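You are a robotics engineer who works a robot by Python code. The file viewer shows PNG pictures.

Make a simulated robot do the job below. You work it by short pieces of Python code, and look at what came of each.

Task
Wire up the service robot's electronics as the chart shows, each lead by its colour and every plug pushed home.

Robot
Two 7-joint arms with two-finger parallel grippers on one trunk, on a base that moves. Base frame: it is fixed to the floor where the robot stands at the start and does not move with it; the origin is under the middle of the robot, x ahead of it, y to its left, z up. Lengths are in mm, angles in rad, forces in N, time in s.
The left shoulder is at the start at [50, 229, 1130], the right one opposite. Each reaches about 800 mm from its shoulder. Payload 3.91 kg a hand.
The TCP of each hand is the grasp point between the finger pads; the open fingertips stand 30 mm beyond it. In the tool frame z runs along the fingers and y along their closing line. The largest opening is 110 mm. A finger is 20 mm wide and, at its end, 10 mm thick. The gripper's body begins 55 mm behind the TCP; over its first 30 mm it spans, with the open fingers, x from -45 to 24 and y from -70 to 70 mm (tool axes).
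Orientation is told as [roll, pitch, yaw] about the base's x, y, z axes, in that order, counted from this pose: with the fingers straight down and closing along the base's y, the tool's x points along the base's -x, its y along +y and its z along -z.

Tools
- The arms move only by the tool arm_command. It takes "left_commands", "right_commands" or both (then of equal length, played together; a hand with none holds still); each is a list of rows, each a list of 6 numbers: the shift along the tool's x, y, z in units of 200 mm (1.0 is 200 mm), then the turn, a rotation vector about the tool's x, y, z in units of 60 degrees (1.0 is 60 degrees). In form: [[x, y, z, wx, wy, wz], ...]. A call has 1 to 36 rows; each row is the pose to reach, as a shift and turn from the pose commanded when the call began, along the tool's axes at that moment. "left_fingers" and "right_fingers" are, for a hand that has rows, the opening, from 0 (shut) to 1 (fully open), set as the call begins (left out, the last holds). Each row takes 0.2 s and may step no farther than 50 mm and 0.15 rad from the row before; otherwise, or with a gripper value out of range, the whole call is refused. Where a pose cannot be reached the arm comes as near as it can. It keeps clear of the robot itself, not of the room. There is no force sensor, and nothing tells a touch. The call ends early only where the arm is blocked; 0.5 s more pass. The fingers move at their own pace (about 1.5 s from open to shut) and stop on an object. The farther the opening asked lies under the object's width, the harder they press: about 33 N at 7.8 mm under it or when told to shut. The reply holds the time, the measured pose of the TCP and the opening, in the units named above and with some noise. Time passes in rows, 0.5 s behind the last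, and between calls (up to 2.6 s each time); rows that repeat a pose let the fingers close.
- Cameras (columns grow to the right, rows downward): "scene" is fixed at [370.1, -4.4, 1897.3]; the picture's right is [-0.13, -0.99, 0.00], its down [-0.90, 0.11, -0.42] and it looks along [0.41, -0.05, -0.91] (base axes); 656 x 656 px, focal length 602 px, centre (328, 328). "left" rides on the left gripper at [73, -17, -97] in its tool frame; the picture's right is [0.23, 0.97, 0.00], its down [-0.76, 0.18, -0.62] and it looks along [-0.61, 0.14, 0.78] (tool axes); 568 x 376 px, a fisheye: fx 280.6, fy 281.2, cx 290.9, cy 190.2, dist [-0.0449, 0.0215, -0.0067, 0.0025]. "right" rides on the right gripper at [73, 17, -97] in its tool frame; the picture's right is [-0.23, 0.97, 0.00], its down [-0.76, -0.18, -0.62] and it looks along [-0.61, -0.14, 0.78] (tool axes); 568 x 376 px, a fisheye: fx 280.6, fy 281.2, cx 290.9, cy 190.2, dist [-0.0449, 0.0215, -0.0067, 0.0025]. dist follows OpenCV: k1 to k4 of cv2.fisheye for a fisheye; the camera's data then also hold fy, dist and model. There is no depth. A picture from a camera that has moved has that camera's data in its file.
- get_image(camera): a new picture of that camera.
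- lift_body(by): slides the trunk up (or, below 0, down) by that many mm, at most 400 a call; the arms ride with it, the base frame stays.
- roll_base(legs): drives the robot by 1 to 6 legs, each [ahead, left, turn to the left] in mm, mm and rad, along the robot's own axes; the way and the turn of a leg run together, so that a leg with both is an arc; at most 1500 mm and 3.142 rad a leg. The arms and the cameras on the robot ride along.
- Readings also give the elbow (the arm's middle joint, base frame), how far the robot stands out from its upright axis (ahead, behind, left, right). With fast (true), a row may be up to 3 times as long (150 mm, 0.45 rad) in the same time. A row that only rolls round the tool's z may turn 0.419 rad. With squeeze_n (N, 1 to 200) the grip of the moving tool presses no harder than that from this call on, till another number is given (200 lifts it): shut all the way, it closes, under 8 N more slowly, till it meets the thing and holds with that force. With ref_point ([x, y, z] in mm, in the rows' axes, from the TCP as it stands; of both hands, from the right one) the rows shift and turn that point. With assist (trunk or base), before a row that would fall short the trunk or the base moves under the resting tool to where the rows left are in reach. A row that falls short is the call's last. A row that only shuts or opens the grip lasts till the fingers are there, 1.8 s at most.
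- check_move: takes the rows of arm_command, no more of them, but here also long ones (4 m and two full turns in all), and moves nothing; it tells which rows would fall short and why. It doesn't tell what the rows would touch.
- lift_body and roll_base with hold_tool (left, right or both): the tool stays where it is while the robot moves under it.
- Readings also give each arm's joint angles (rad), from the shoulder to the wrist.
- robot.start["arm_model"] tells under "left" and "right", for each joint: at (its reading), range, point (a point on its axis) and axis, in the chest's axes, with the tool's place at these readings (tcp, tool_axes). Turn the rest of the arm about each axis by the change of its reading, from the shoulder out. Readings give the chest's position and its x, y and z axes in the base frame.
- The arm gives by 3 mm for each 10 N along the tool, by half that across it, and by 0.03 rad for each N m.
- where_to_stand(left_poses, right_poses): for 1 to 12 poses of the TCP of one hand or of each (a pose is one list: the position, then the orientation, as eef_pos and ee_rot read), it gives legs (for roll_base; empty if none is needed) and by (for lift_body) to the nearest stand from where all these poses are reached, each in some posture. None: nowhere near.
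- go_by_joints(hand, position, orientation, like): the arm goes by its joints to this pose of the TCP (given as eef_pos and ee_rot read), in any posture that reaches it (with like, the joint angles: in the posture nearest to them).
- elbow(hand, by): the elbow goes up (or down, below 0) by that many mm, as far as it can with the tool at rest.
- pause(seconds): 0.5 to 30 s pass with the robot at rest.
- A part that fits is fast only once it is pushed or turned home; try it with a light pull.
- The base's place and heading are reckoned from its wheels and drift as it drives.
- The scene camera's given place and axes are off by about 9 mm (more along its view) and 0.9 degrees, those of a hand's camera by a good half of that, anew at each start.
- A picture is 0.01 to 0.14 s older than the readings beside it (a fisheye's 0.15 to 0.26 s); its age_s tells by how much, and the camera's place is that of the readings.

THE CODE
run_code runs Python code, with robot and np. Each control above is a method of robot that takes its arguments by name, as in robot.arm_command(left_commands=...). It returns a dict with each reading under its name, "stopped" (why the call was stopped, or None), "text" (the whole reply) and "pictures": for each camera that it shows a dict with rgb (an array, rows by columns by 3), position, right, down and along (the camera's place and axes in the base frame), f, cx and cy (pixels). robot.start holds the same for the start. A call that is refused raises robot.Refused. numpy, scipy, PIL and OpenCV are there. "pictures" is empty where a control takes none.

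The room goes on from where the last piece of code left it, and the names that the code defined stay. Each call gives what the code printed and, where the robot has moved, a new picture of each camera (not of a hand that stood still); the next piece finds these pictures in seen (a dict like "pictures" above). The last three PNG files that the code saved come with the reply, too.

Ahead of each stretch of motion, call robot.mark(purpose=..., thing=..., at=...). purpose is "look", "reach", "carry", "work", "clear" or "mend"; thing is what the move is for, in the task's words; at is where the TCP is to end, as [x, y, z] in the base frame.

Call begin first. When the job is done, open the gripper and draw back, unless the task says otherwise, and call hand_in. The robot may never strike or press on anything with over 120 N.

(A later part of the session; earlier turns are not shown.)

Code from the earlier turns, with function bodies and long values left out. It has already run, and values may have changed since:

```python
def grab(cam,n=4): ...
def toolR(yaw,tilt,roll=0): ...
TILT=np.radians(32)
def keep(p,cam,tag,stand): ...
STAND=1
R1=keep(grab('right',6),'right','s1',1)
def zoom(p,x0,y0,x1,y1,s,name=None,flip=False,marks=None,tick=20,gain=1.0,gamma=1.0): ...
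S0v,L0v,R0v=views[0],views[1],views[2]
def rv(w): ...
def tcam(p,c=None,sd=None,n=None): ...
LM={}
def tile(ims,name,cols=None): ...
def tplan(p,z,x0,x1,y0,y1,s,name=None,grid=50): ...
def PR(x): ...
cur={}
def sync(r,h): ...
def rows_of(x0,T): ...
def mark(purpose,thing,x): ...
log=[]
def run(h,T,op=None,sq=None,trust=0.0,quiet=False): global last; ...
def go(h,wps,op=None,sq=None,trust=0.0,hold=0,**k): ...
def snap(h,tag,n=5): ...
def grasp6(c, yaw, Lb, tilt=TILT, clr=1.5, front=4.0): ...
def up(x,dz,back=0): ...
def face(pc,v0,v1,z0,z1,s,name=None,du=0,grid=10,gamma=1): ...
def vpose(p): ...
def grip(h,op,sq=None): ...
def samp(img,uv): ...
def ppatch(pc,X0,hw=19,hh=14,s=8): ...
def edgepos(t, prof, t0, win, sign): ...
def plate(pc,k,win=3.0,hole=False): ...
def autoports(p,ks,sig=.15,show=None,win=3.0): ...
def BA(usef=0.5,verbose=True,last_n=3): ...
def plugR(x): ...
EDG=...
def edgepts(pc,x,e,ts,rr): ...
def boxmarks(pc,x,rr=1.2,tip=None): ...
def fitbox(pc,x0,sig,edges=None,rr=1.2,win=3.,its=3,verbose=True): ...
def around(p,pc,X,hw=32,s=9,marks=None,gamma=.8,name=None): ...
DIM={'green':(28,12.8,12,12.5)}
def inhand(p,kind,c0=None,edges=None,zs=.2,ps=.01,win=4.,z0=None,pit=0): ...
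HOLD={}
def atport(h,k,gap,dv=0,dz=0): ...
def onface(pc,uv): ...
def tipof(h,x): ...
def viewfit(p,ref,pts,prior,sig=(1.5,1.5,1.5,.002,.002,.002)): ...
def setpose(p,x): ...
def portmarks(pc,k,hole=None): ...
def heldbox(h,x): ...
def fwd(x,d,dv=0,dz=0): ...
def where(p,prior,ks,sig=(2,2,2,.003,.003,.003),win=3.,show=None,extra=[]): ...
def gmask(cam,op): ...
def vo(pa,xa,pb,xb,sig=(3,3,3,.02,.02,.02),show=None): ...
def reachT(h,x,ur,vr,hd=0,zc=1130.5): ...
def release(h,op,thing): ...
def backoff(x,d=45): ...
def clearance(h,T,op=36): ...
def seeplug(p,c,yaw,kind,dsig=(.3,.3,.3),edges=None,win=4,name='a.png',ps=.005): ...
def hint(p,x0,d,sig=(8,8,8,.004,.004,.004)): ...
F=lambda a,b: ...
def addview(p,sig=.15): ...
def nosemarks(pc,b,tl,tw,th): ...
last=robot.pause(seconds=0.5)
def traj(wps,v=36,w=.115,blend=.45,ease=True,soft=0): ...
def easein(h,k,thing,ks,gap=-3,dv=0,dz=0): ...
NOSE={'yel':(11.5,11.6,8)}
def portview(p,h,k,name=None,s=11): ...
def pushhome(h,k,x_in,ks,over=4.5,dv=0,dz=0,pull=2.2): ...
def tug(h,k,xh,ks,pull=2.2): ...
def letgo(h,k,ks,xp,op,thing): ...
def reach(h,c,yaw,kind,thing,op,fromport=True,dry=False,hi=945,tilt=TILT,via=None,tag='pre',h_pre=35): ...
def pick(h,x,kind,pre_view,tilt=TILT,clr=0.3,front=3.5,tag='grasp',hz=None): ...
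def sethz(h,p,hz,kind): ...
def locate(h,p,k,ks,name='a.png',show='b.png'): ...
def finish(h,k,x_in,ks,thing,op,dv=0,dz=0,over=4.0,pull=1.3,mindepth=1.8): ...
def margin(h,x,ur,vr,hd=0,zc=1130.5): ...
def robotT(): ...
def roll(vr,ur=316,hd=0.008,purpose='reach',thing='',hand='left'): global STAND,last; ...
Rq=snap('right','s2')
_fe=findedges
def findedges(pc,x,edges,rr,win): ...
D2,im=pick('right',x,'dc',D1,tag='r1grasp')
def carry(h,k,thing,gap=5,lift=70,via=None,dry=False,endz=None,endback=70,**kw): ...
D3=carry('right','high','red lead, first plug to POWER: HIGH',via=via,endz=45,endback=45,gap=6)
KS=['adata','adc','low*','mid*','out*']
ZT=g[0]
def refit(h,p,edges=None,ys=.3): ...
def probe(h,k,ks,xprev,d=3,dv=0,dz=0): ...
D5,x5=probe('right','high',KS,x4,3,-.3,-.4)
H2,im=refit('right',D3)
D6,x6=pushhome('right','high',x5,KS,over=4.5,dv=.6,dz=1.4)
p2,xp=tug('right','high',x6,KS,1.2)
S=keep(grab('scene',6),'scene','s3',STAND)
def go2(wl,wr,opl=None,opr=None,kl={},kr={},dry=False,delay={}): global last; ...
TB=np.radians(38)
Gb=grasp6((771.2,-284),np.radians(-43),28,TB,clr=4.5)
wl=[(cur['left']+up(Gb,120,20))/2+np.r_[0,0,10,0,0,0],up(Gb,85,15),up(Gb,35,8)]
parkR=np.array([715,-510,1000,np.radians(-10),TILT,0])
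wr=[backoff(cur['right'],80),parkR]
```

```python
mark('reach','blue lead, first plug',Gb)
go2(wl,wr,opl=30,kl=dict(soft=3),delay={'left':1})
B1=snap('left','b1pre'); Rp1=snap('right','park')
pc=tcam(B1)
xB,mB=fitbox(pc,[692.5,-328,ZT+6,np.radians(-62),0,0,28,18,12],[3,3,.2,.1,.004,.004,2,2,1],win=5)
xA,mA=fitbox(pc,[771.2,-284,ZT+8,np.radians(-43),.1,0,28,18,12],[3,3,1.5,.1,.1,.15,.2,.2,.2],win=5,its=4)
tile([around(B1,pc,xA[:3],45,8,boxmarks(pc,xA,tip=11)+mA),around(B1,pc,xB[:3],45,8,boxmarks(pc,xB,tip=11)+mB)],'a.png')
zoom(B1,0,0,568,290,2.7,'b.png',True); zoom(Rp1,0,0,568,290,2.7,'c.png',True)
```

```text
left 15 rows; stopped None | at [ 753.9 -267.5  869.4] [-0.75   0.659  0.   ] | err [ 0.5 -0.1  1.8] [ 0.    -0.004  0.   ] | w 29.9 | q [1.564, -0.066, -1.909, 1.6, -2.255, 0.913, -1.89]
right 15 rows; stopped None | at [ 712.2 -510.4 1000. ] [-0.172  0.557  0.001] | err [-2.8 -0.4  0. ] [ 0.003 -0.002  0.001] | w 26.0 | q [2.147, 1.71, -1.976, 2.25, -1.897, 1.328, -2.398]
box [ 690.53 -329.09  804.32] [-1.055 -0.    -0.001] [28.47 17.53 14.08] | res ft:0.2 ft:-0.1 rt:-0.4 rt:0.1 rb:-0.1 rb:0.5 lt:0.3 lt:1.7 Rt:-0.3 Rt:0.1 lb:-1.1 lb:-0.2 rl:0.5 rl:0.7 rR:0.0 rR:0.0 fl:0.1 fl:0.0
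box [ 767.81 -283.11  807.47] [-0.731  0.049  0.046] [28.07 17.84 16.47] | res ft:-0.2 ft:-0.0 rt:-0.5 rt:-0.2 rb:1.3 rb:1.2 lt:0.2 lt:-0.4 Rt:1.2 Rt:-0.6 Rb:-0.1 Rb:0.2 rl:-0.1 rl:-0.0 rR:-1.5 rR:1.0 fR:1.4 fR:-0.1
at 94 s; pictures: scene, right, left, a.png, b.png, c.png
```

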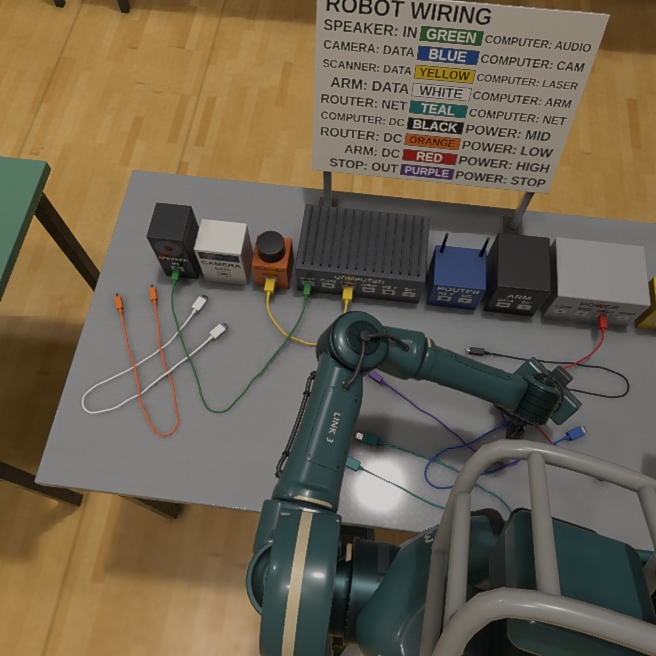

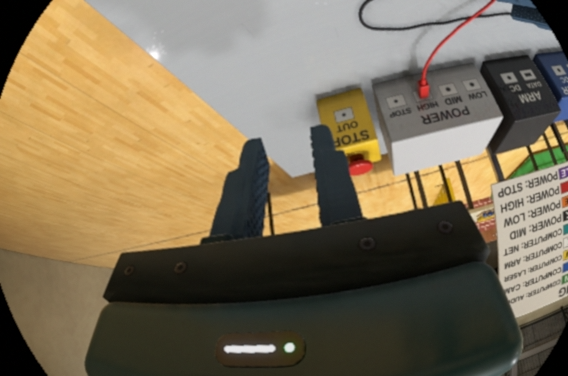

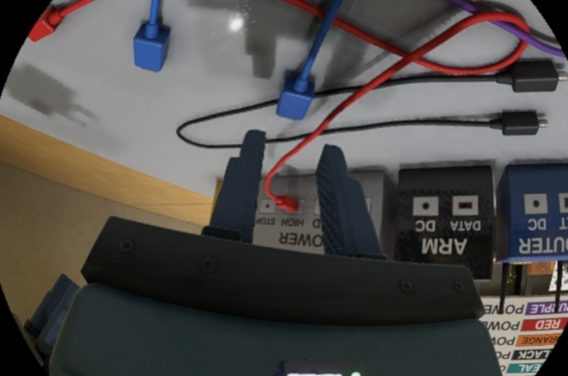

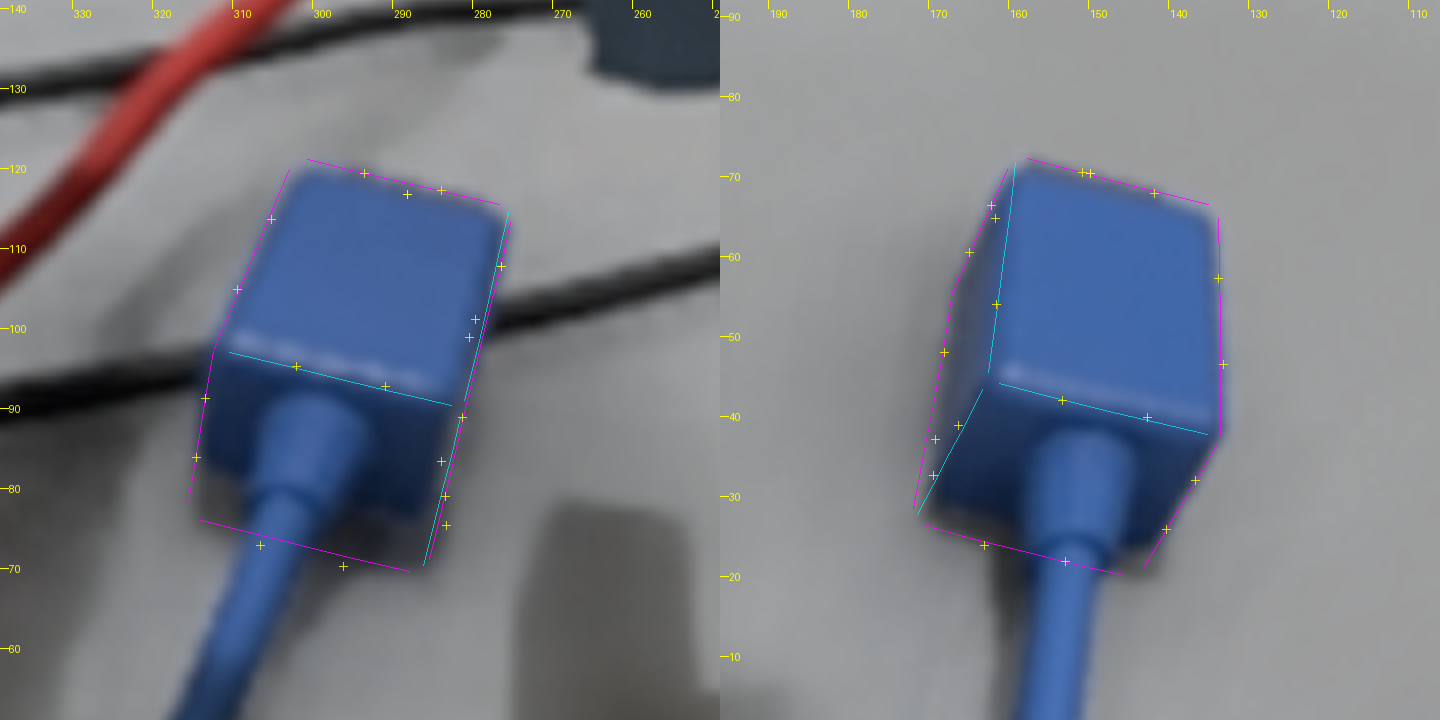

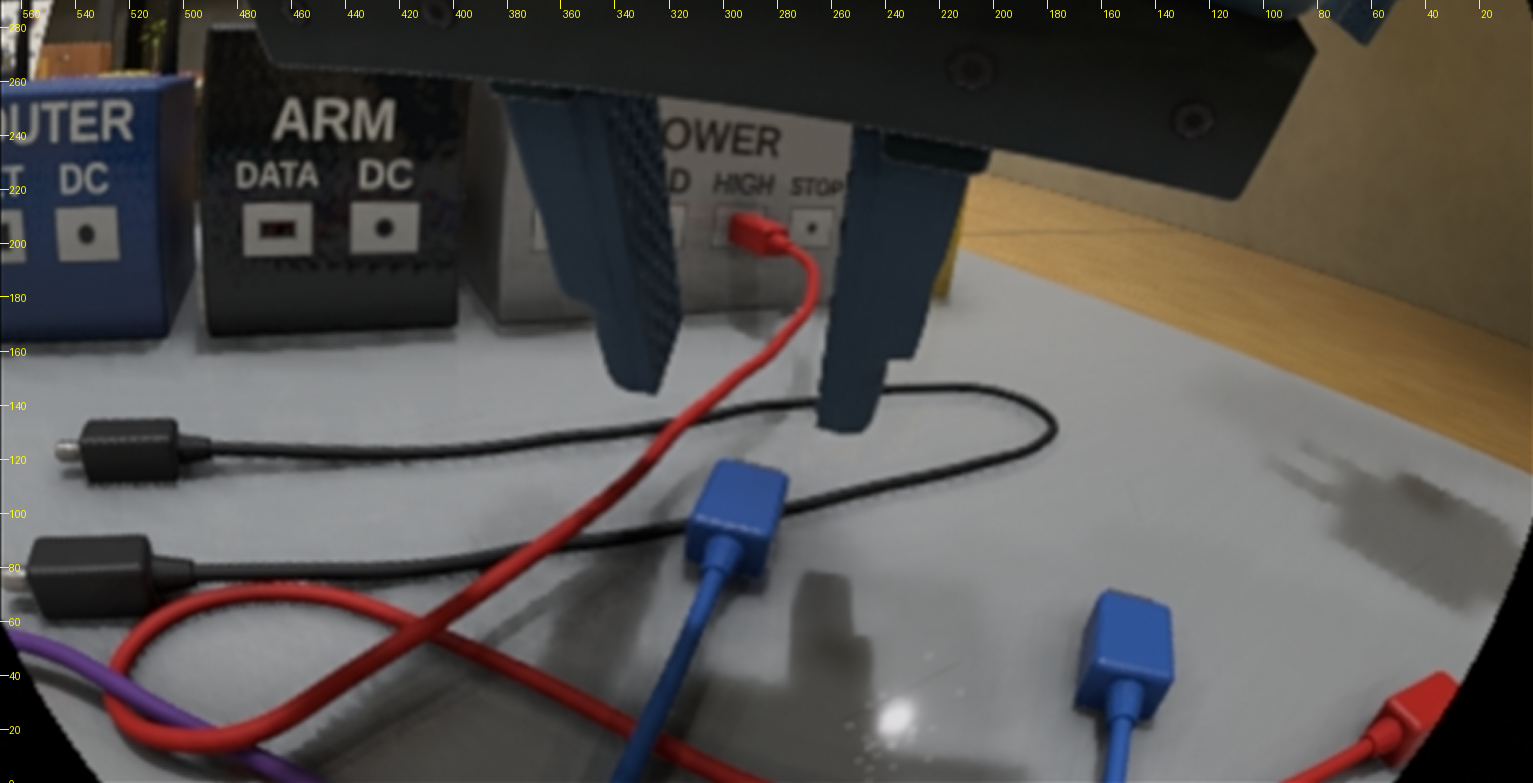

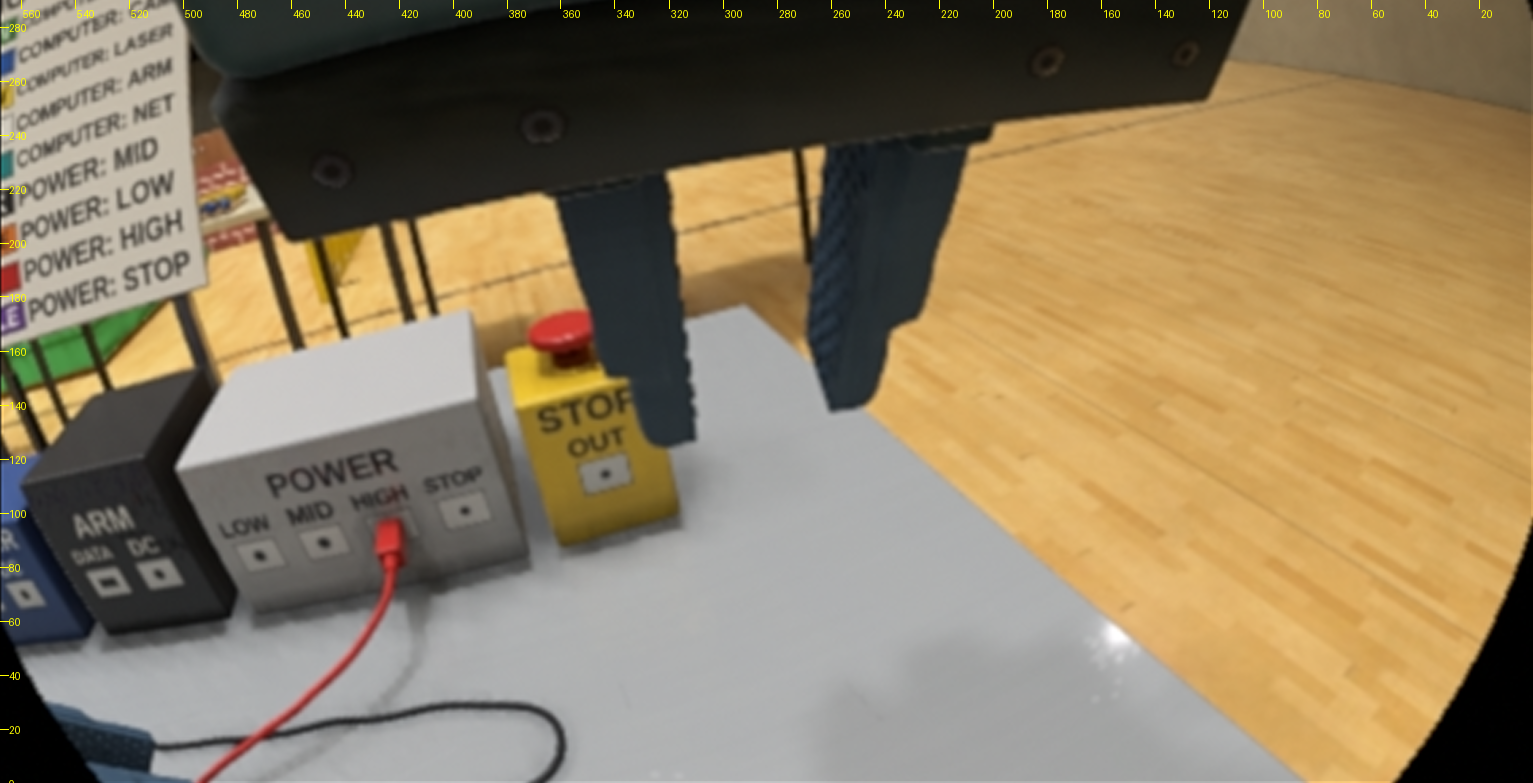

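```python
CH={'blue':(-1.6,0,1.6),'teal':(-2,1,1),'pur':(1,-2.4,1.4),'red':(1.4,-.7,-.7),'or':(1.2,0,-1.2),'green':(-1,2,-1),'yel':(.6,.6,-1.2)}
COL=[None]
def findedges(pc,x,edges,rr,win):
    with np.errstate(all='ignore'):
        E=_fe(pc,x,edges,rr,win)
        if COL[0] in CH:
            ch=(pc['rgb'].astype(np.float32)@np.array(CH[COL[0]],np.float32))[...,None].repeat(3,2)*.6
            E2=_fe(dict(pc,rgb=ch),x,edges,rr,win)
            E=[b if a[0] in('rb','Rb','lb','fb') or (a[5]==1 and a[0] in('rl','rR')) else a for a,b in zip(E,E2)]
    return [e for e in E if np.isfinite(e[2]).all() and e[4]>1e-3 and 3<e[2][0]<564 and 3<e[2][1]<372]
xv=where(B1,vpose(B1),['rdc','adata','adc','stop*'],sig=(1.2,1.2,1.2,.002,.002,.002)); addview(B1)
pc=tcam(B1); COL[0]='blue'
ED={e:(-.8,.8) for e in EDG}; ED['rb']=(-.95,.95)
xB,mB=fitbox(pc,[691.5,-328.5,ZT+6,-1.055,0,0,28,18,12],[3,3,.2,.1,.004,.004,1,1,.5],ED,win=3)
xA,mA=fitbox(pc,[769.5,-283.5,ZT+8.5,-.73,.06,0.04,*xB[6:]],[3,3,1.,.1,.1,.15,.1,.1,.1],ED,win=3,its=4)
tile([around(B1,pc,xA[:3],40,9,boxmarks(pc,xA,tip=9)+mA),around(B1,pc,xB[:3],40,9,boxmarks(pc,xB,tip=9)+mB)],'a.png')
tile([tplan(p,ZT+8,740,810,-320,-250,8,None,10) for p in(Rq,R1)],'b.png')
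for p in(Rq,R1,S0v):
    fitbox(tcam(p),xA,[3,3,.1,.1,.01,.01,.1,.1,.1],win=1.5)
```

```text
b1pre [ 754.21 -265.4   867.29] [-0.7484  0.6582  0.0025] d [ 0.74  0.98 -1.52] rdc(25.4x18.7 e0.1,0.0) adata(25.9x18.6 e-0.1,0.1) adc(25.5x18.4 e-0.0,-0.1) stop(4.6x4.2 e0.1,-0.0)
box [ 691.27 -327.67  804.3 ] [-1.056 -0.    -0.001] [28.04 17.54 11.78] | res ft:0.2 ft:-0.1 rt:-0.2 rt:0.3 rb:-0.2 rb:0.4 lt:0.1 lt:1.7 Rt:-0.3 Rt:0.2 lb:-1.0 lb:-1.3 rl:0.6 rl:0.4 rR:-0.0 rR:0.1 fl:0.0 fl:0.0
box [ 770.07 -282.95  807.32] [-0.752  0.052  0.081] [28.05 17.56 11.78] | res ft:-0.2 ft:0.2 rt:-0.3 rt:0.3 rb:-0.2 rb:0.1 lt:0.1 lt:-0.1 Rt:0.4 Rt:-0.9 Rb:0.2 Rb:0.1 rl:-0.2 rl:0.4 rR:-0.9 rR:-0.4 fR:0.6 fR:-0.5
box [ 769.54 -282.78  807.31] [-0.603  0.051  0.083] [28.01 17.49 11.77] | res ft:1.0 ft:0.1 rt:0.1 rt:-0.5 rb:-0.2 rb:1.5 lt:-0.4 lt:-0.1 Rt:1.0 Rt:-0.1 Rb:1.4 Rb:0.4 rl:-0.4 rl:-0.4 rR:0.2 rR:0.0 fR:0.1 fR:-0.1
box [ 768.98 -282.62  807.31] [-0.807  0.049  0.081] [28.02 17.55 11.77] | res ft:0.5 ft:0.7 rt:-0.4 rt:-0.2 rb:1.1 rb:-0.8 lt:-0.4 lt:1.2 Rt:-0.3 Rt:-0.2 lb:-0.7 lb:-0.4 rl:-0.2 rl:0.2 rR:1.3 rR:0.9 fl:0.3 fl:0.2
box [ 770.07 -282.95  807.32] [-0.752  0.052  0.081] [28.05 17.56 11.78] | res
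at 94 s; pictures: a.png, b.png
```

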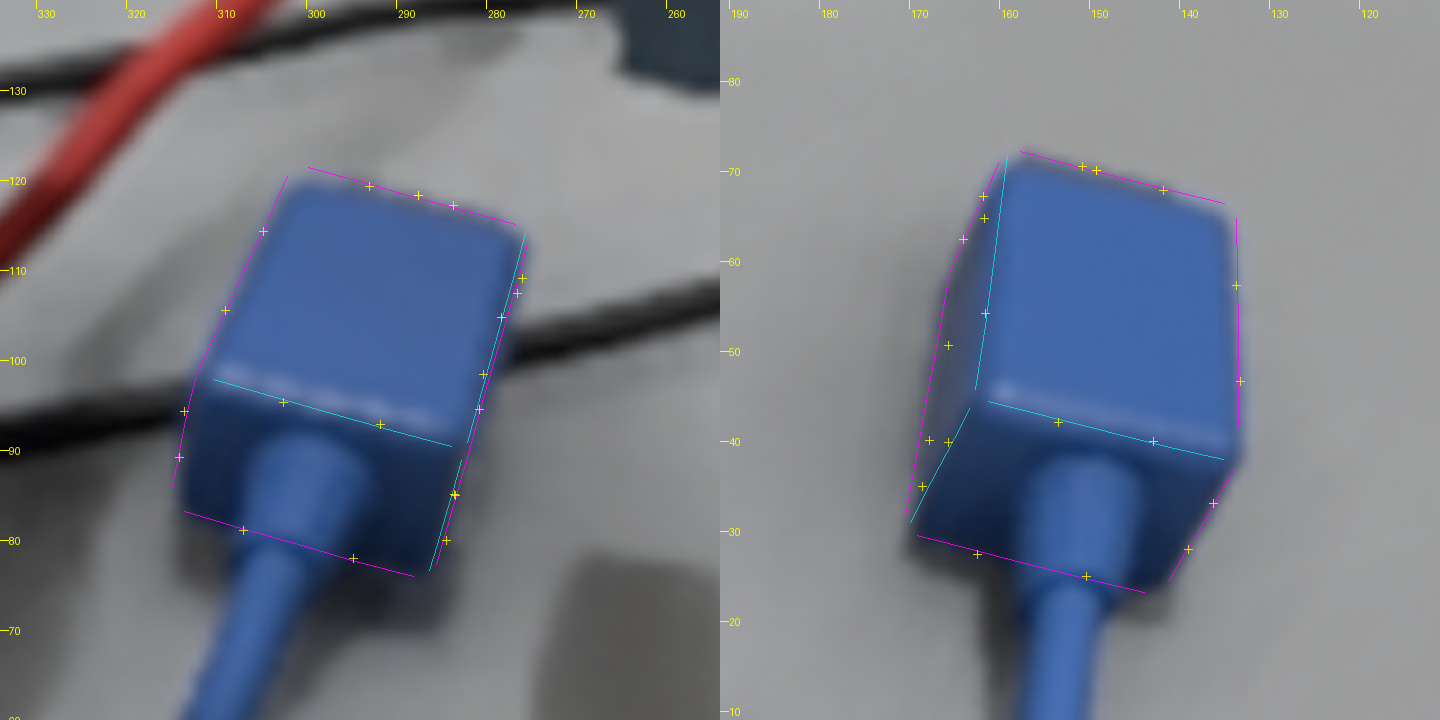

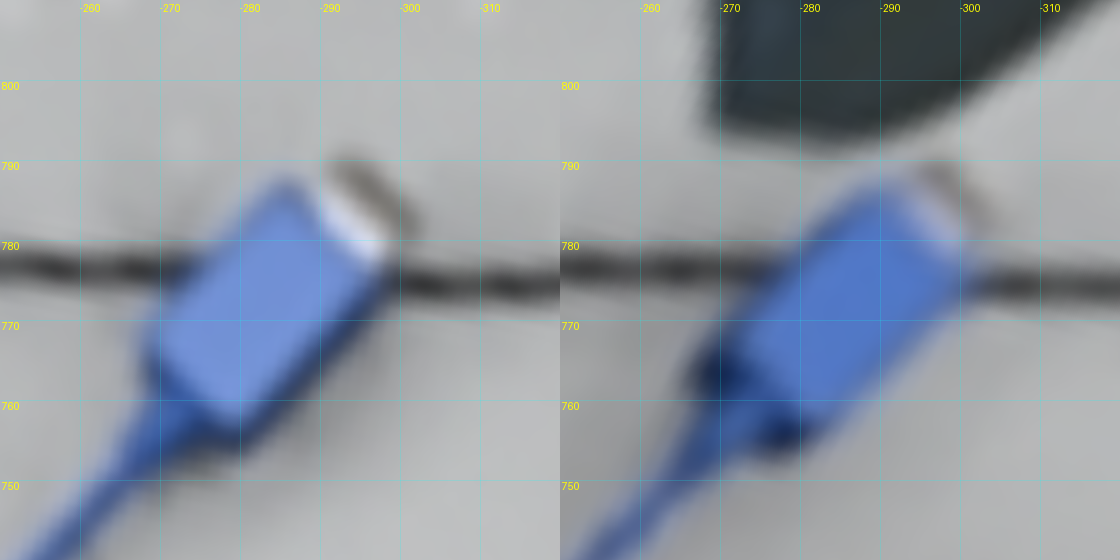

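```python
DIM['blue']=(28,18,12,9); NOSE['blue']=(9,12,4.5)
cur['left']=xv.copy(); TB=np.radians(35)
G=grasp6(xA[:2],xA[3],28,TB,clr=4.2,front=3.5)
go('left',[up(G,14),G],v=20,trust=1,blend=.4,soft=1,op=27)
run('left',np.array([cur['left']]),0,trust=1)
B2=snap('left','b1grasp')
print(vpose(B2).round(3),G.round(3))
zoom(B2,0,0,568,290,2.7,'b.png',True)
x=G.copy(); x[4]=(log[-1][2][4]+vpose(B2)[4])/2; setpose(B2,x)
HOLD['left'],im=inhand(B2,'blue',zs=.3,ps=.05,z0=807.4,pit=.05); im.save('a.png')
```

```text
left 5 rows; stopped None | at [ 758.  -275.7  835.6] [-0.757  0.615 -0.002] | err [-1.2 -3.   2.8] [-0.005  0.004 -0.002] | w 27.0 | q [1.503, -0.12, -1.946, 1.485, -2.224, 0.869, -1.948] t 95.5
left 1 rows; stopped None | at [ 758.1 -275.5  835.2] [-0.756  0.618  0.   ] | err [-1.1 -2.7  2.4] [-0.004  0.007  0.   ] | w 16.7 | q [1.503, -0.12, -1.948, 1.485, -2.227, 0.869, -1.946] t 96.3
[ 758.854 -275.112  834.427   -0.759    0.619   -0.   ] [ 759.194 -272.767  832.821   -0.752    0.611    0.   ]
box [ 767.5  -280.83  807.36] [-0.752  0.023  0.   ] [28.   18.12 12.  ] | res ft:0.0 ft:0.0 rt:-0.2 rt:0.0 lt:-1.2 lt:0.2 rl:0.1 rl:0.1 rR:1.3 rR:-1.6
in tool [ 5.33 -0.21 27.45] axis [-0.828  0.     0.561] pitch to tool 34.13
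at 96 s; pictures: scene, left, b.png, a.png
```

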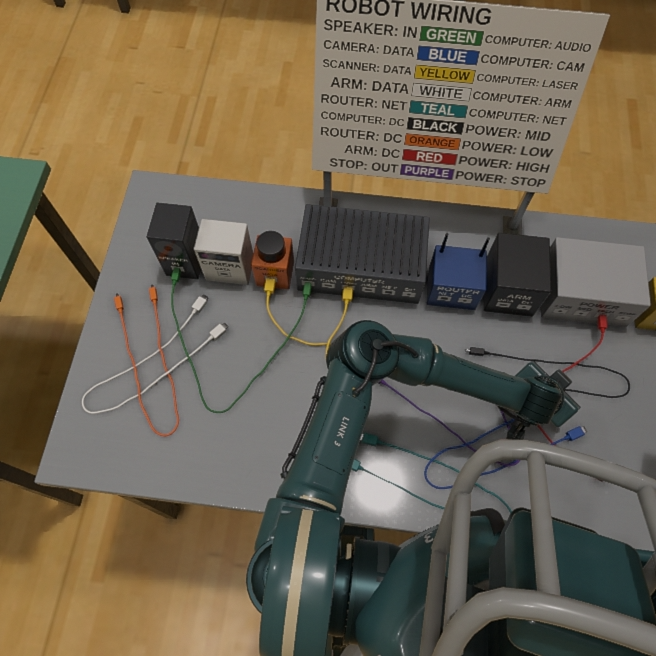

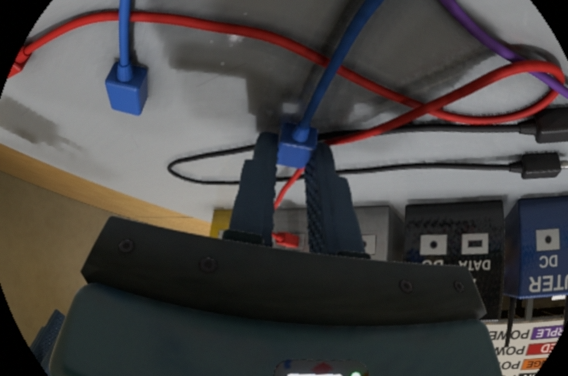

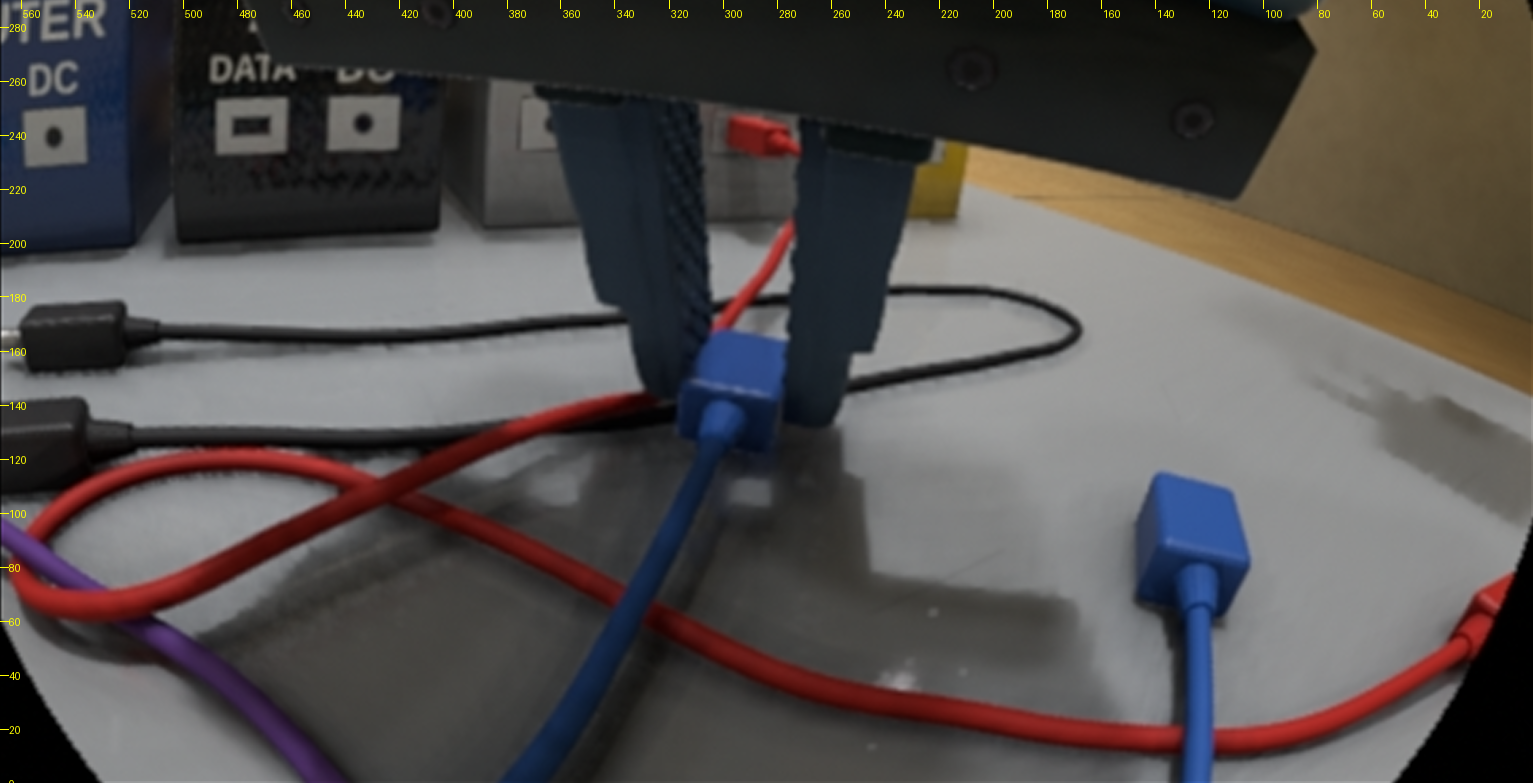

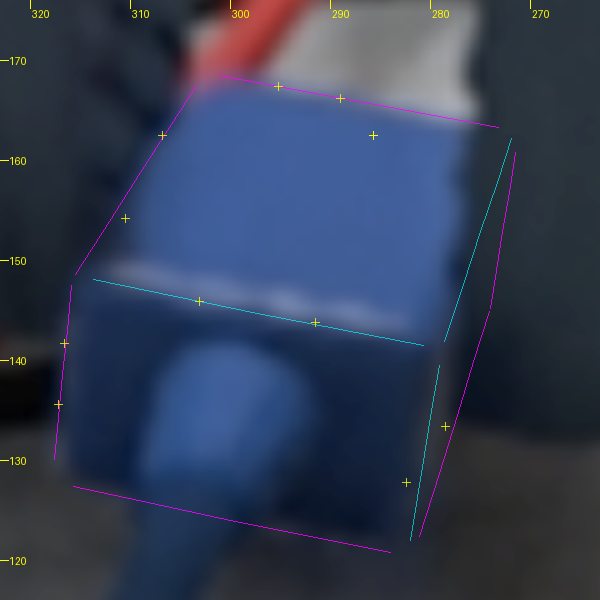

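```python
x0=G.copy(); x0[3:]=(log[-1][2][3:]+np.array([-.759,.619,0]))/2; x0[2]+=.7
xg=where(B2,x0,['rdc','adata','adc'],sig=(1.5,1.5,1.5,.002,.002,.002))
b,m=fitbox(tcam(B2),xB,[3,3,.05,.02,.004,.004,.05,.05,.05],ED,win=3)
print('blue B shift',(b-xB)[:3].round(2))
HOLD['left'],im=inhand(B2,'blue',zs=.3,ps=.05,z0=807.3,pit=.03); im.save('a.png')
H=HOLD['left']; print('finger front margin',(H['c']@H['R'][:,0]+14-np.array([-9.2,0,30])@H['R'][:,0]).round(1))
```

```text
b1grasp [ 758.79 -273.71  833.68] [-0.7578  0.6176  0.001 ] d [-0.4  -0.94  0.16] rdc(25.4x18.5 e0.1,0.1) adata(25.8x18.5 e-0.1,-0.0) adc(25.5x18.5 e0.1,-0.0)
box [ 690.25 -326.8   804.29] [-1.061 -0.006 -0.001] [28.03 17.54 11.76] | res ft:0.2 ft:0.4 rt:-0.4 rt:0.3 rb:-0.6 rb:-0.3 lt:-0.2 lt:1.6 Rt:-0.6 Rt:0.1 lb:-0.6 lb:0.1 rl:0.9 rl:0.5 rR:-0.0 rR:0.2 fl:-0.0 fl:0.0
blue B shift [-1.02  0.87 -0.01]
box [ 769.02 -282.9   807.27] [-0.758  0.029  0.001] [28.01 18.   12.  ] | res ft:0.0 ft:-0.0 rt:-0.2 rt:0.0 lt:-1.3 lt:0.1 rl:0.2 rl:0.1 rR:0.2 rR:-0.2
in tool [ 4.08  0.32 29.49] axis [-0.832  0.     0.555] pitch to tool 33.71
finger front margin 2.7
at 96 s; pictures: a.png
```

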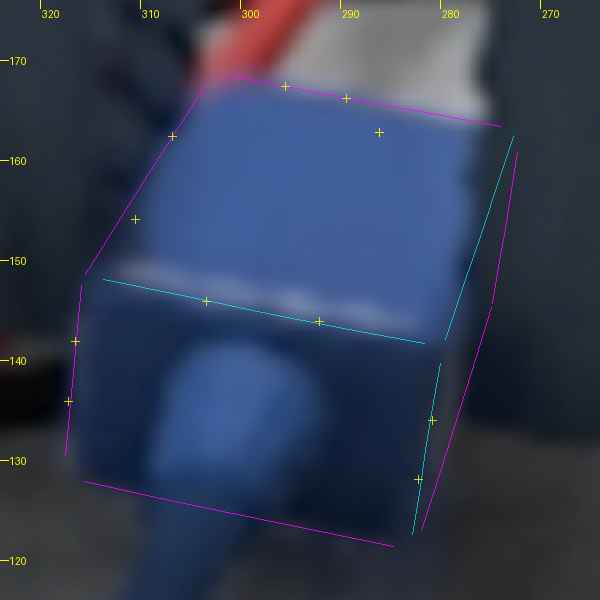

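```python
xg[2]+=.5; setpose(B2,xg); HOLD['left'],im=inhand(B2,'blue',zs=.3,ps=.05,z0=807.3,pit=.03)
cur['left']=xg.copy(); TL=np.radians(34); z0=ZT+30
via=[[735,-200,z0+150,np.radians(-28),TL,0],[705,-10,z0+185,np.radians(0),TL,0],[730,190,z0+140,np.radians(22),TL,0],[790,300,z0+70,np.radians(18),TL,0]]
carry('left','ccam','',dry=True,via=via,endz=22,endback=50,gap=6,v=38)
T=traj([cur['left'],up(cur['left'],70)]+via+[up(atport('left','ccam',6),22,50),atport('left','ccam',6)],blend=.4)
print([int(np.linalg.norm(t[:3]-[587,-138,ZT+30]-np.array([np.cos(t[3]),np.sin(t[3]),0])*10)) for t in T])
```

```text
box [ 769.9  -283.49  807.32] [-0.758  0.033  0.001] [28.01 18.06 12.  ] | res ft:0.0 ft:-0.1 rt:-0.2 rt:0.0 lt:-1.3 lt:0.0 rl:0.2 rl:0.1 rR:0.1 rR:-0.3
in tool [ 3.49  0.51 30.47] axis [-0.834 -0.     0.552] pitch to tool 33.5
29 rows: every row is in reach
to faces [110 111 136 144 152 159 182 999 999 999 999 999 192 186 163 153 141 125 106  89  81  72  54  34  23  19  18  18  18] | body over table 63 | tips [ 21  51  85 113 136 151 161 168 174 177 176 171 164 155 146 134 118 100  80  66  62  58  45  36  36  36  36  36  36]
[209, 214, 216, 211, 208, 206, 205, 209, 218, 231, 247, 266, 286, 309, 333, 359, 385, 412, 438, 459, 440, 415, 394, 392, 404, 410]
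at 96 s; pictures: scene
```

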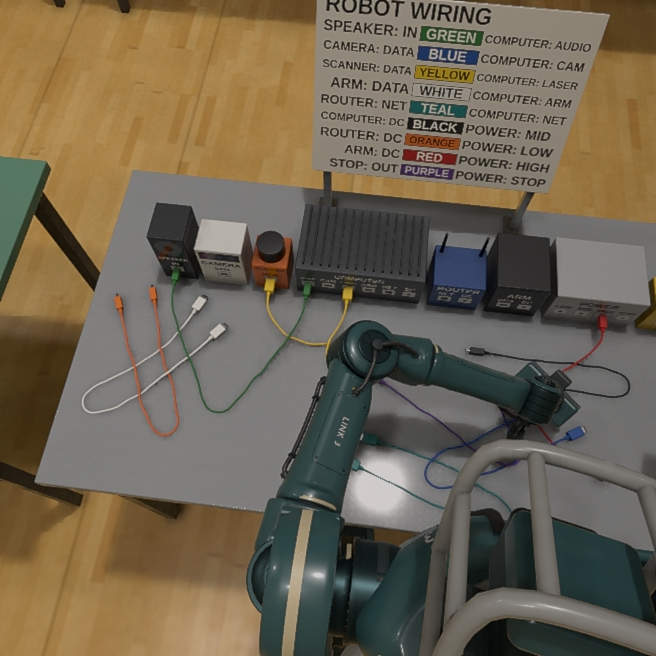

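```python
B3=carry('left','ccam','blue lead, first plug to COMPUTER: CAM',via=via,endz=22,endback=50,gap=6,v=38)
KS=['cam*','carm','cnet','cdc']
x=locate('left',B3,'ccam',KS,show=None)
zoom(B3,0,0,568,290,2.7,'c.png',True)
S=keep(grab('scene',6),'scene','s4',STAND); tplan(S,ZT+4,500,930,-480,300,1.9,'b.png',50)
```

```text
left 29 rows; stopped None | at [873.6 159.9 863.4] [ 0.007  0.583 -0.005] | err [-2.8 -0.8 -1. ] [ 0.    -0.002 -0.005] | w 16.7 | q [1.665, 0.878, -2.037, 1.78, -2.185, 0.876, -1.92] t 102.2
ccam_port [875.58 160.88 862.22] [ 0.0067  0.5833 -0.0046] d [2.63 1.44 0.32] cam(13.2x5.9 e-0.0,0.0) carm(24.9x18.3 e0.0,0.0) cnet(25.0x18.4 e-0.0,-0.0) cdc(25.1x18.4 e0.0,0.0)
ccam_port [875.58 160.89 862.22] [ 0.0067  0.5833 -0.0046] d [ 0.  0. -0.] cam(13.2x5.9 e-0.0,0.0) carm(24.9x18.3 e0.0,0.0) cnet(25.0x18.4 e-0.0,-0.0) cdc(25.2x18.4 e0.0,0.0)
tip-port [-6.94 -0.02 -2.25]
at 102 s; pictures: scene, left, a.png, c.png, b.png
```

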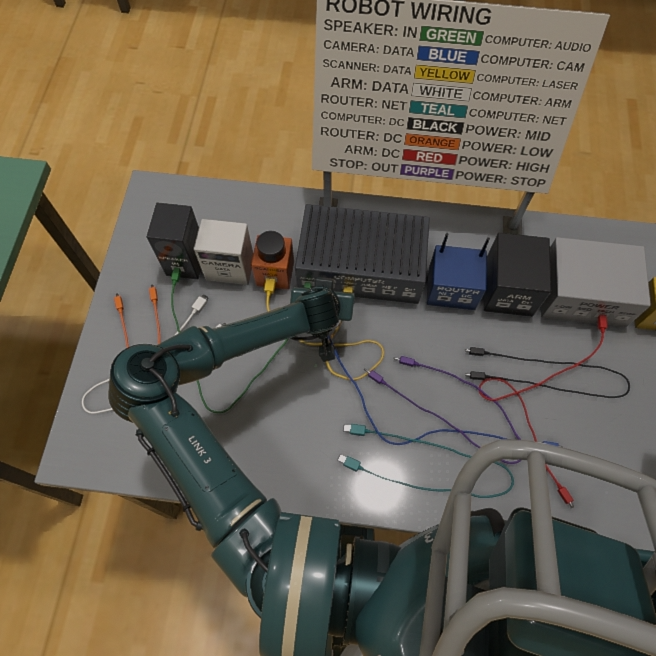

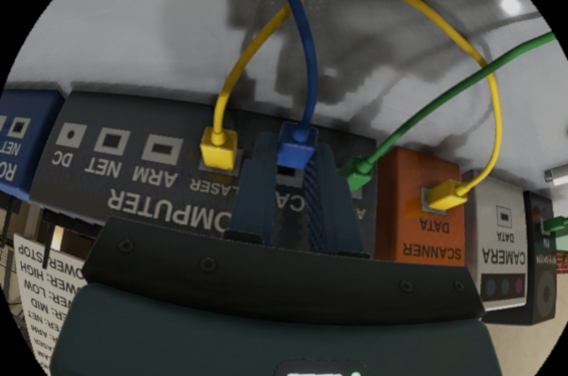

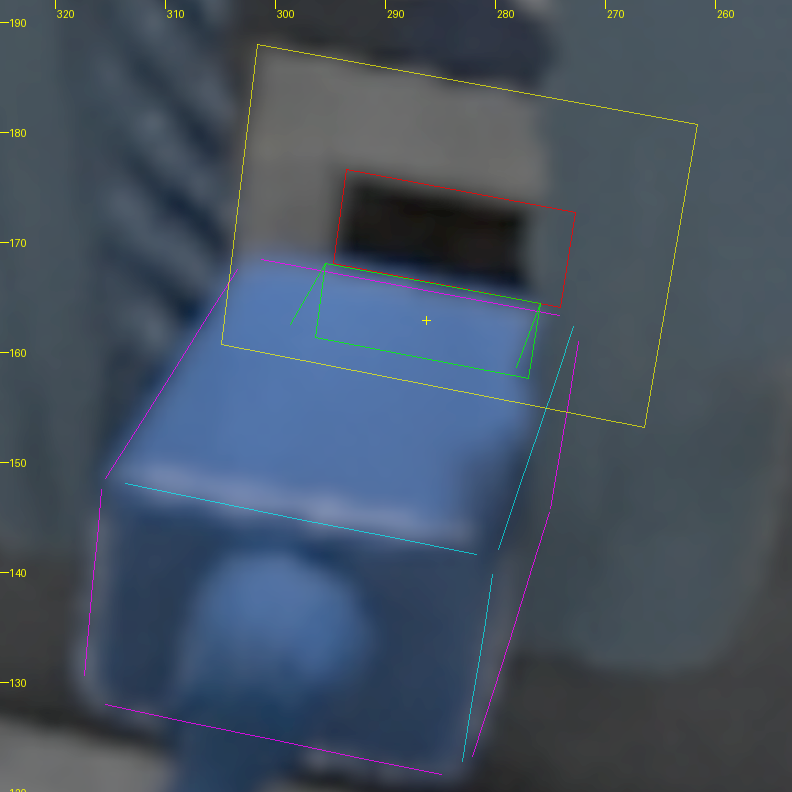

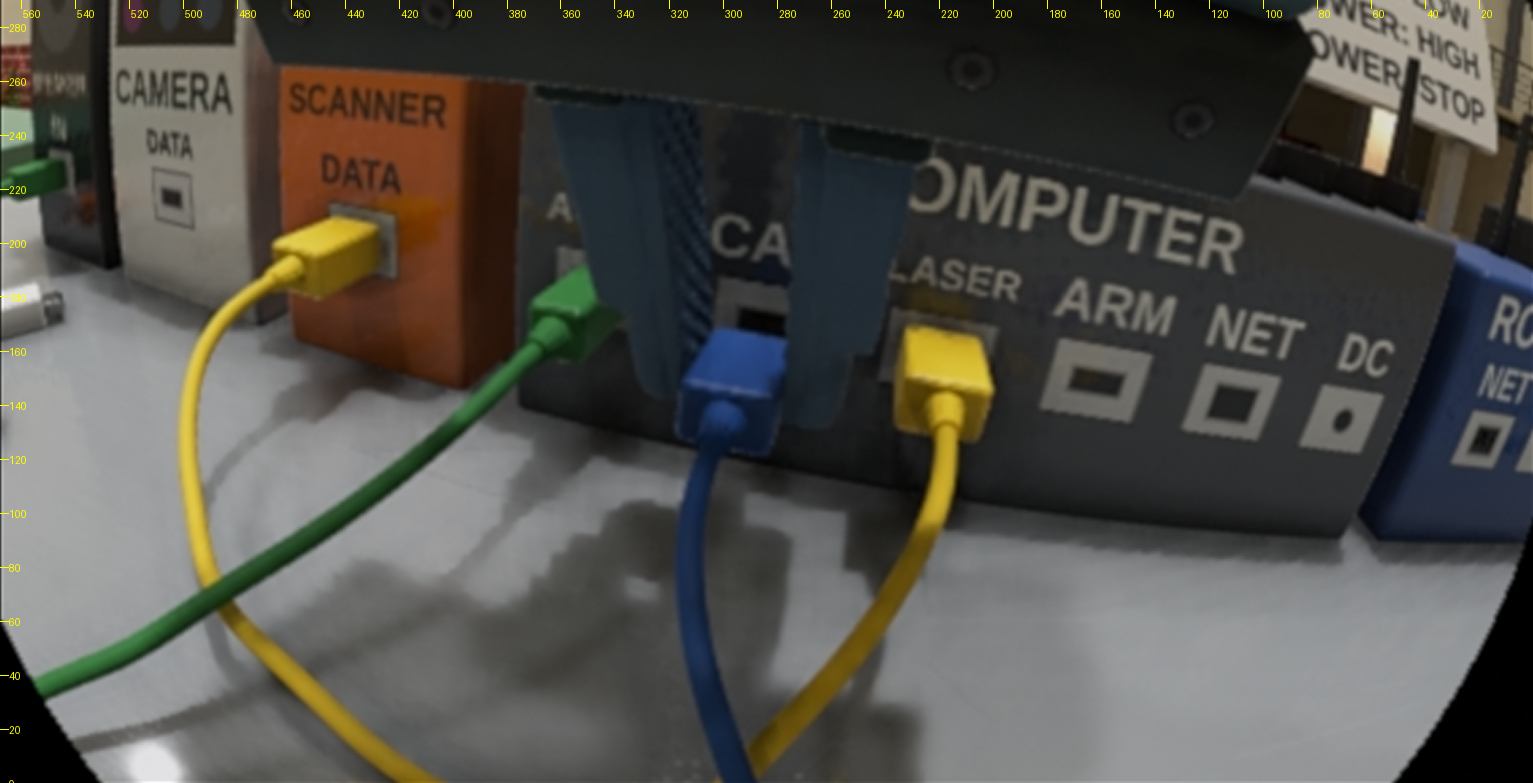

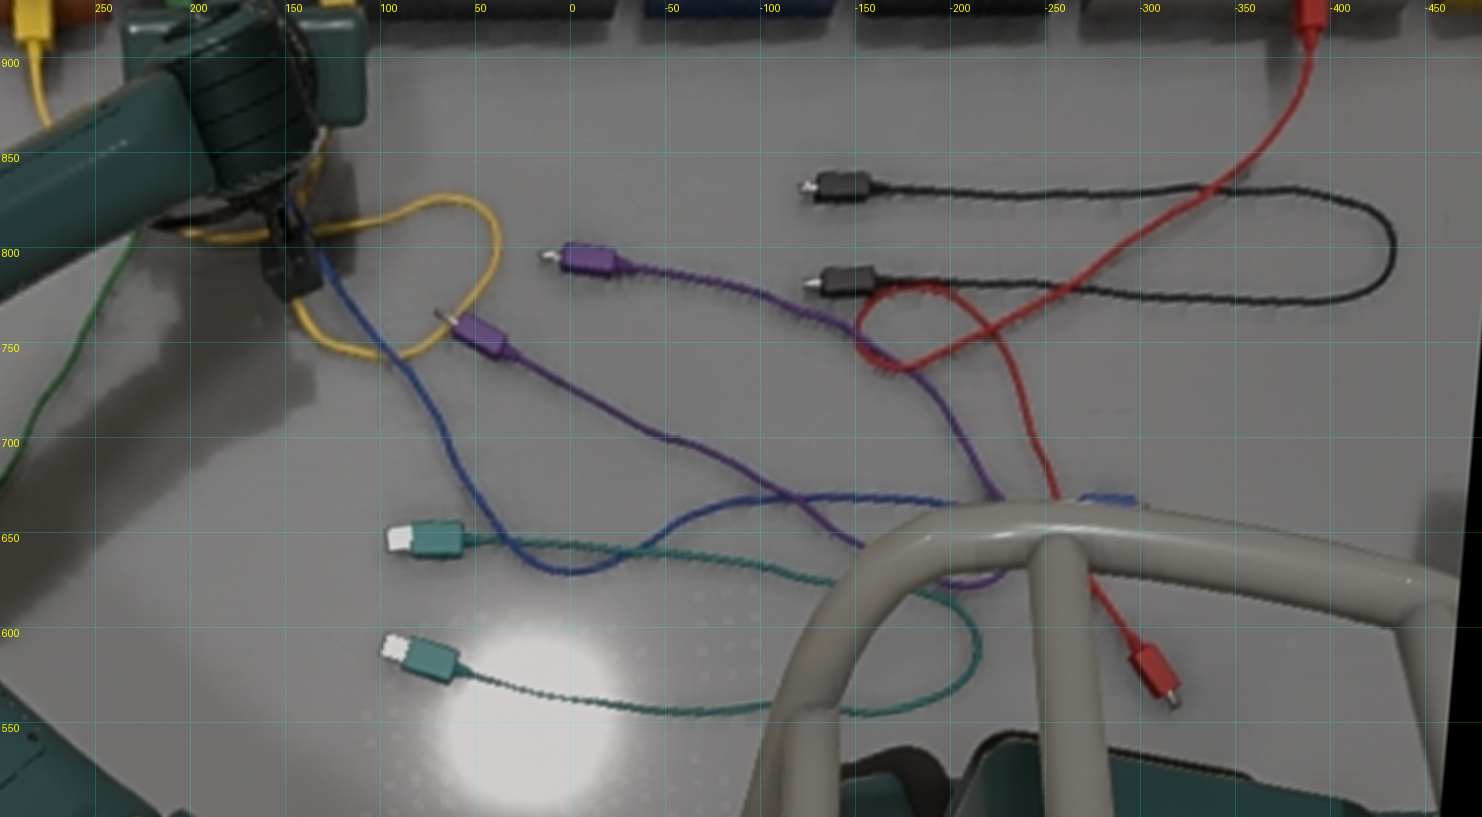

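```python
B4,x4=easein('left','ccam','blue lead, first plug into COMPUTER: CAM',KS,dv=-.3)
portview(B4,'left','ccam','a.png')
```

```text
left 7 rows; stopped None | at [883.4 159.8 866.3] [0.012 0.579 0.006] | err [-2.1 -0.7  1.9] [ 0.005 -0.006  0.006] | w 16.7 | q [1.667, 0.852, -2.033, 1.738, -2.157, 0.878, -1.948] t 103.7
ccam_in [885.11 160.9  864.12] [0.0092 0.5817 0.0052] d [ 0.67  0.78 -1.24] cam(13.7x6.0 e-0.0,0.0) carm(24.9x18.3 e0.0,-0.0) cnet(25.0x18.3 e-0.0,-0.0) cdc(25.1x18.3 e0.0,0.0)
tip-port [ 2.54  0.36 -0.41] off aim [-0.373  0.419 -0.297  0.002 -0.003  0.005]
at 104 s; pictures: scene, left, a.png
```

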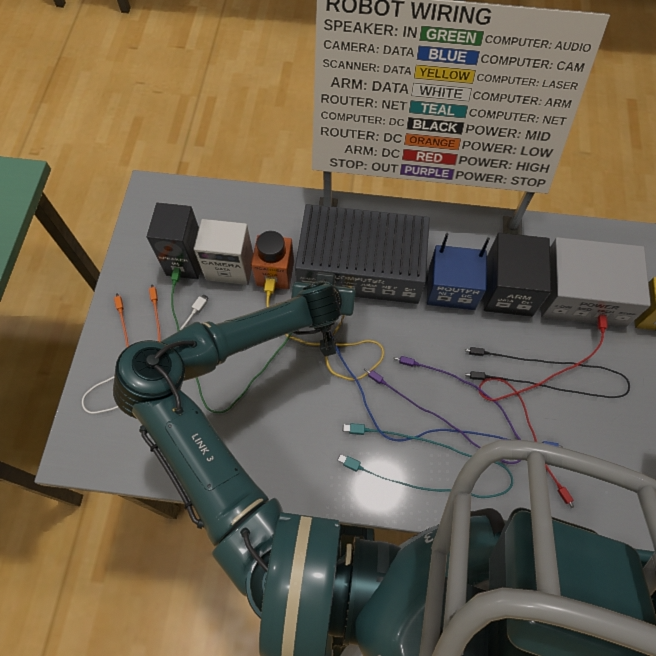

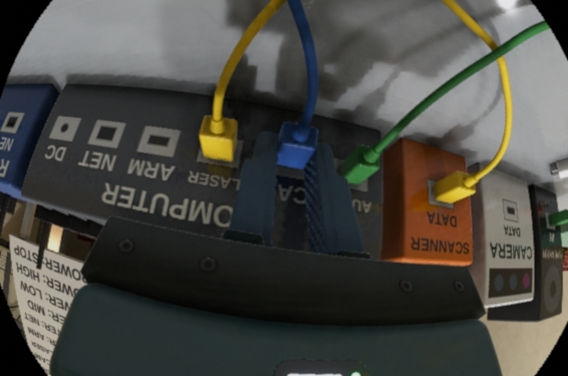

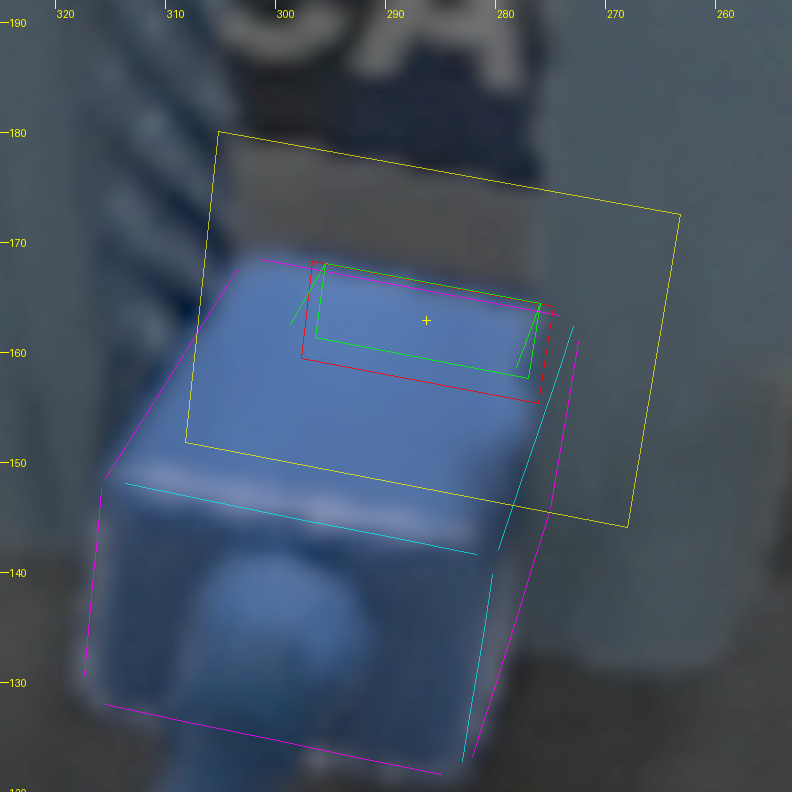

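```python
ok=finish('left','ccam',x4,KS,'blue lead, first plug',27,dv=.1,dz=-.3,pull=.9,mindepth=2.2)
```

```text
left 6 rows; stopped None | at [892.4 159.2 866.7] [0.011 0.572 0.005] | err [-3.1 -1.5  2.6] [ 0.004 -0.013  0.005] | w 16.7 | q [1.663, 0.831, -2.028, 1.698, -2.124, 0.871, -1.979] t 105.0
ccam_home [891.38 160.54 864.08] [0.0094 0.5847 0.0062] d [-0.1   0.01 -0.34] cam(13.7x6.0 e0.0,0.0) carm(25.0x18.2 e-0.0,-0.0) cnet(25.0x18.2 e0.0,-0.0) cdc(25.1x18.3 e-0.0,0.0)
HOME tip-port [ 8.89  0.03 -0.34] held back [ 4.101  0.118  0.04  -0.002  0.    -0.006]
left 4 rows; stopped None | at [892.1 159.1 866.4] [0.01  0.58  0.005] | err [ 1.7 -1.5  2.3] [ 0.003 -0.005  0.005] | w 16.7 | q [1.662, 0.836, -2.028, 1.709, -2.145, 0.873, -1.962] t 105.9
ccam_pull [892.27 160.45 864.06] [0.0106 0.5849 0.0072] d [ 0.88 -0.09 -0.02] cam(13.2x6.0 e-0.0,0.0) carm(25.0x18.3 e-0.0,-0.0) cnet(24.9x18.3 e0.0,-0.0) cdc(25.1x18.3 e-0.0,0.0)
PULL tip-port [ 9.78  0.01 -0.35] moved [ 0.89 -0.02 -0.01] cmd-actual [-1.783  0.172  0.061 -0.003 -0.    -0.007]
left 1 rows; stopped None | at [892.2 157.6 866.3] [0.01  0.58  0.005] | err [ 1.7 -3.   2.2] [ 0.003 -0.005  0.005] | w 26.6 | q [1.662, 0.834, -2.026, 1.709, -2.145, 0.873, -1.96] t 106.5
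ccam_free [892.23 159.33 864.44] [0.0106 0.5852 0.007 ] d [ 1.75 -1.29  0.33] cam(13.5x6.0 e0.0,0.0) carm(25.0x18.3 e-0.0,-0.0) cnet(25.0x18.3 e0.0,-0.0) cdc(25.1x18.3 e0.0,0.0)
sprang [-0.034 -1.119  0.387  0.     0.    -0.   ]
at 107 s; pictures: scene, left, a.png
```

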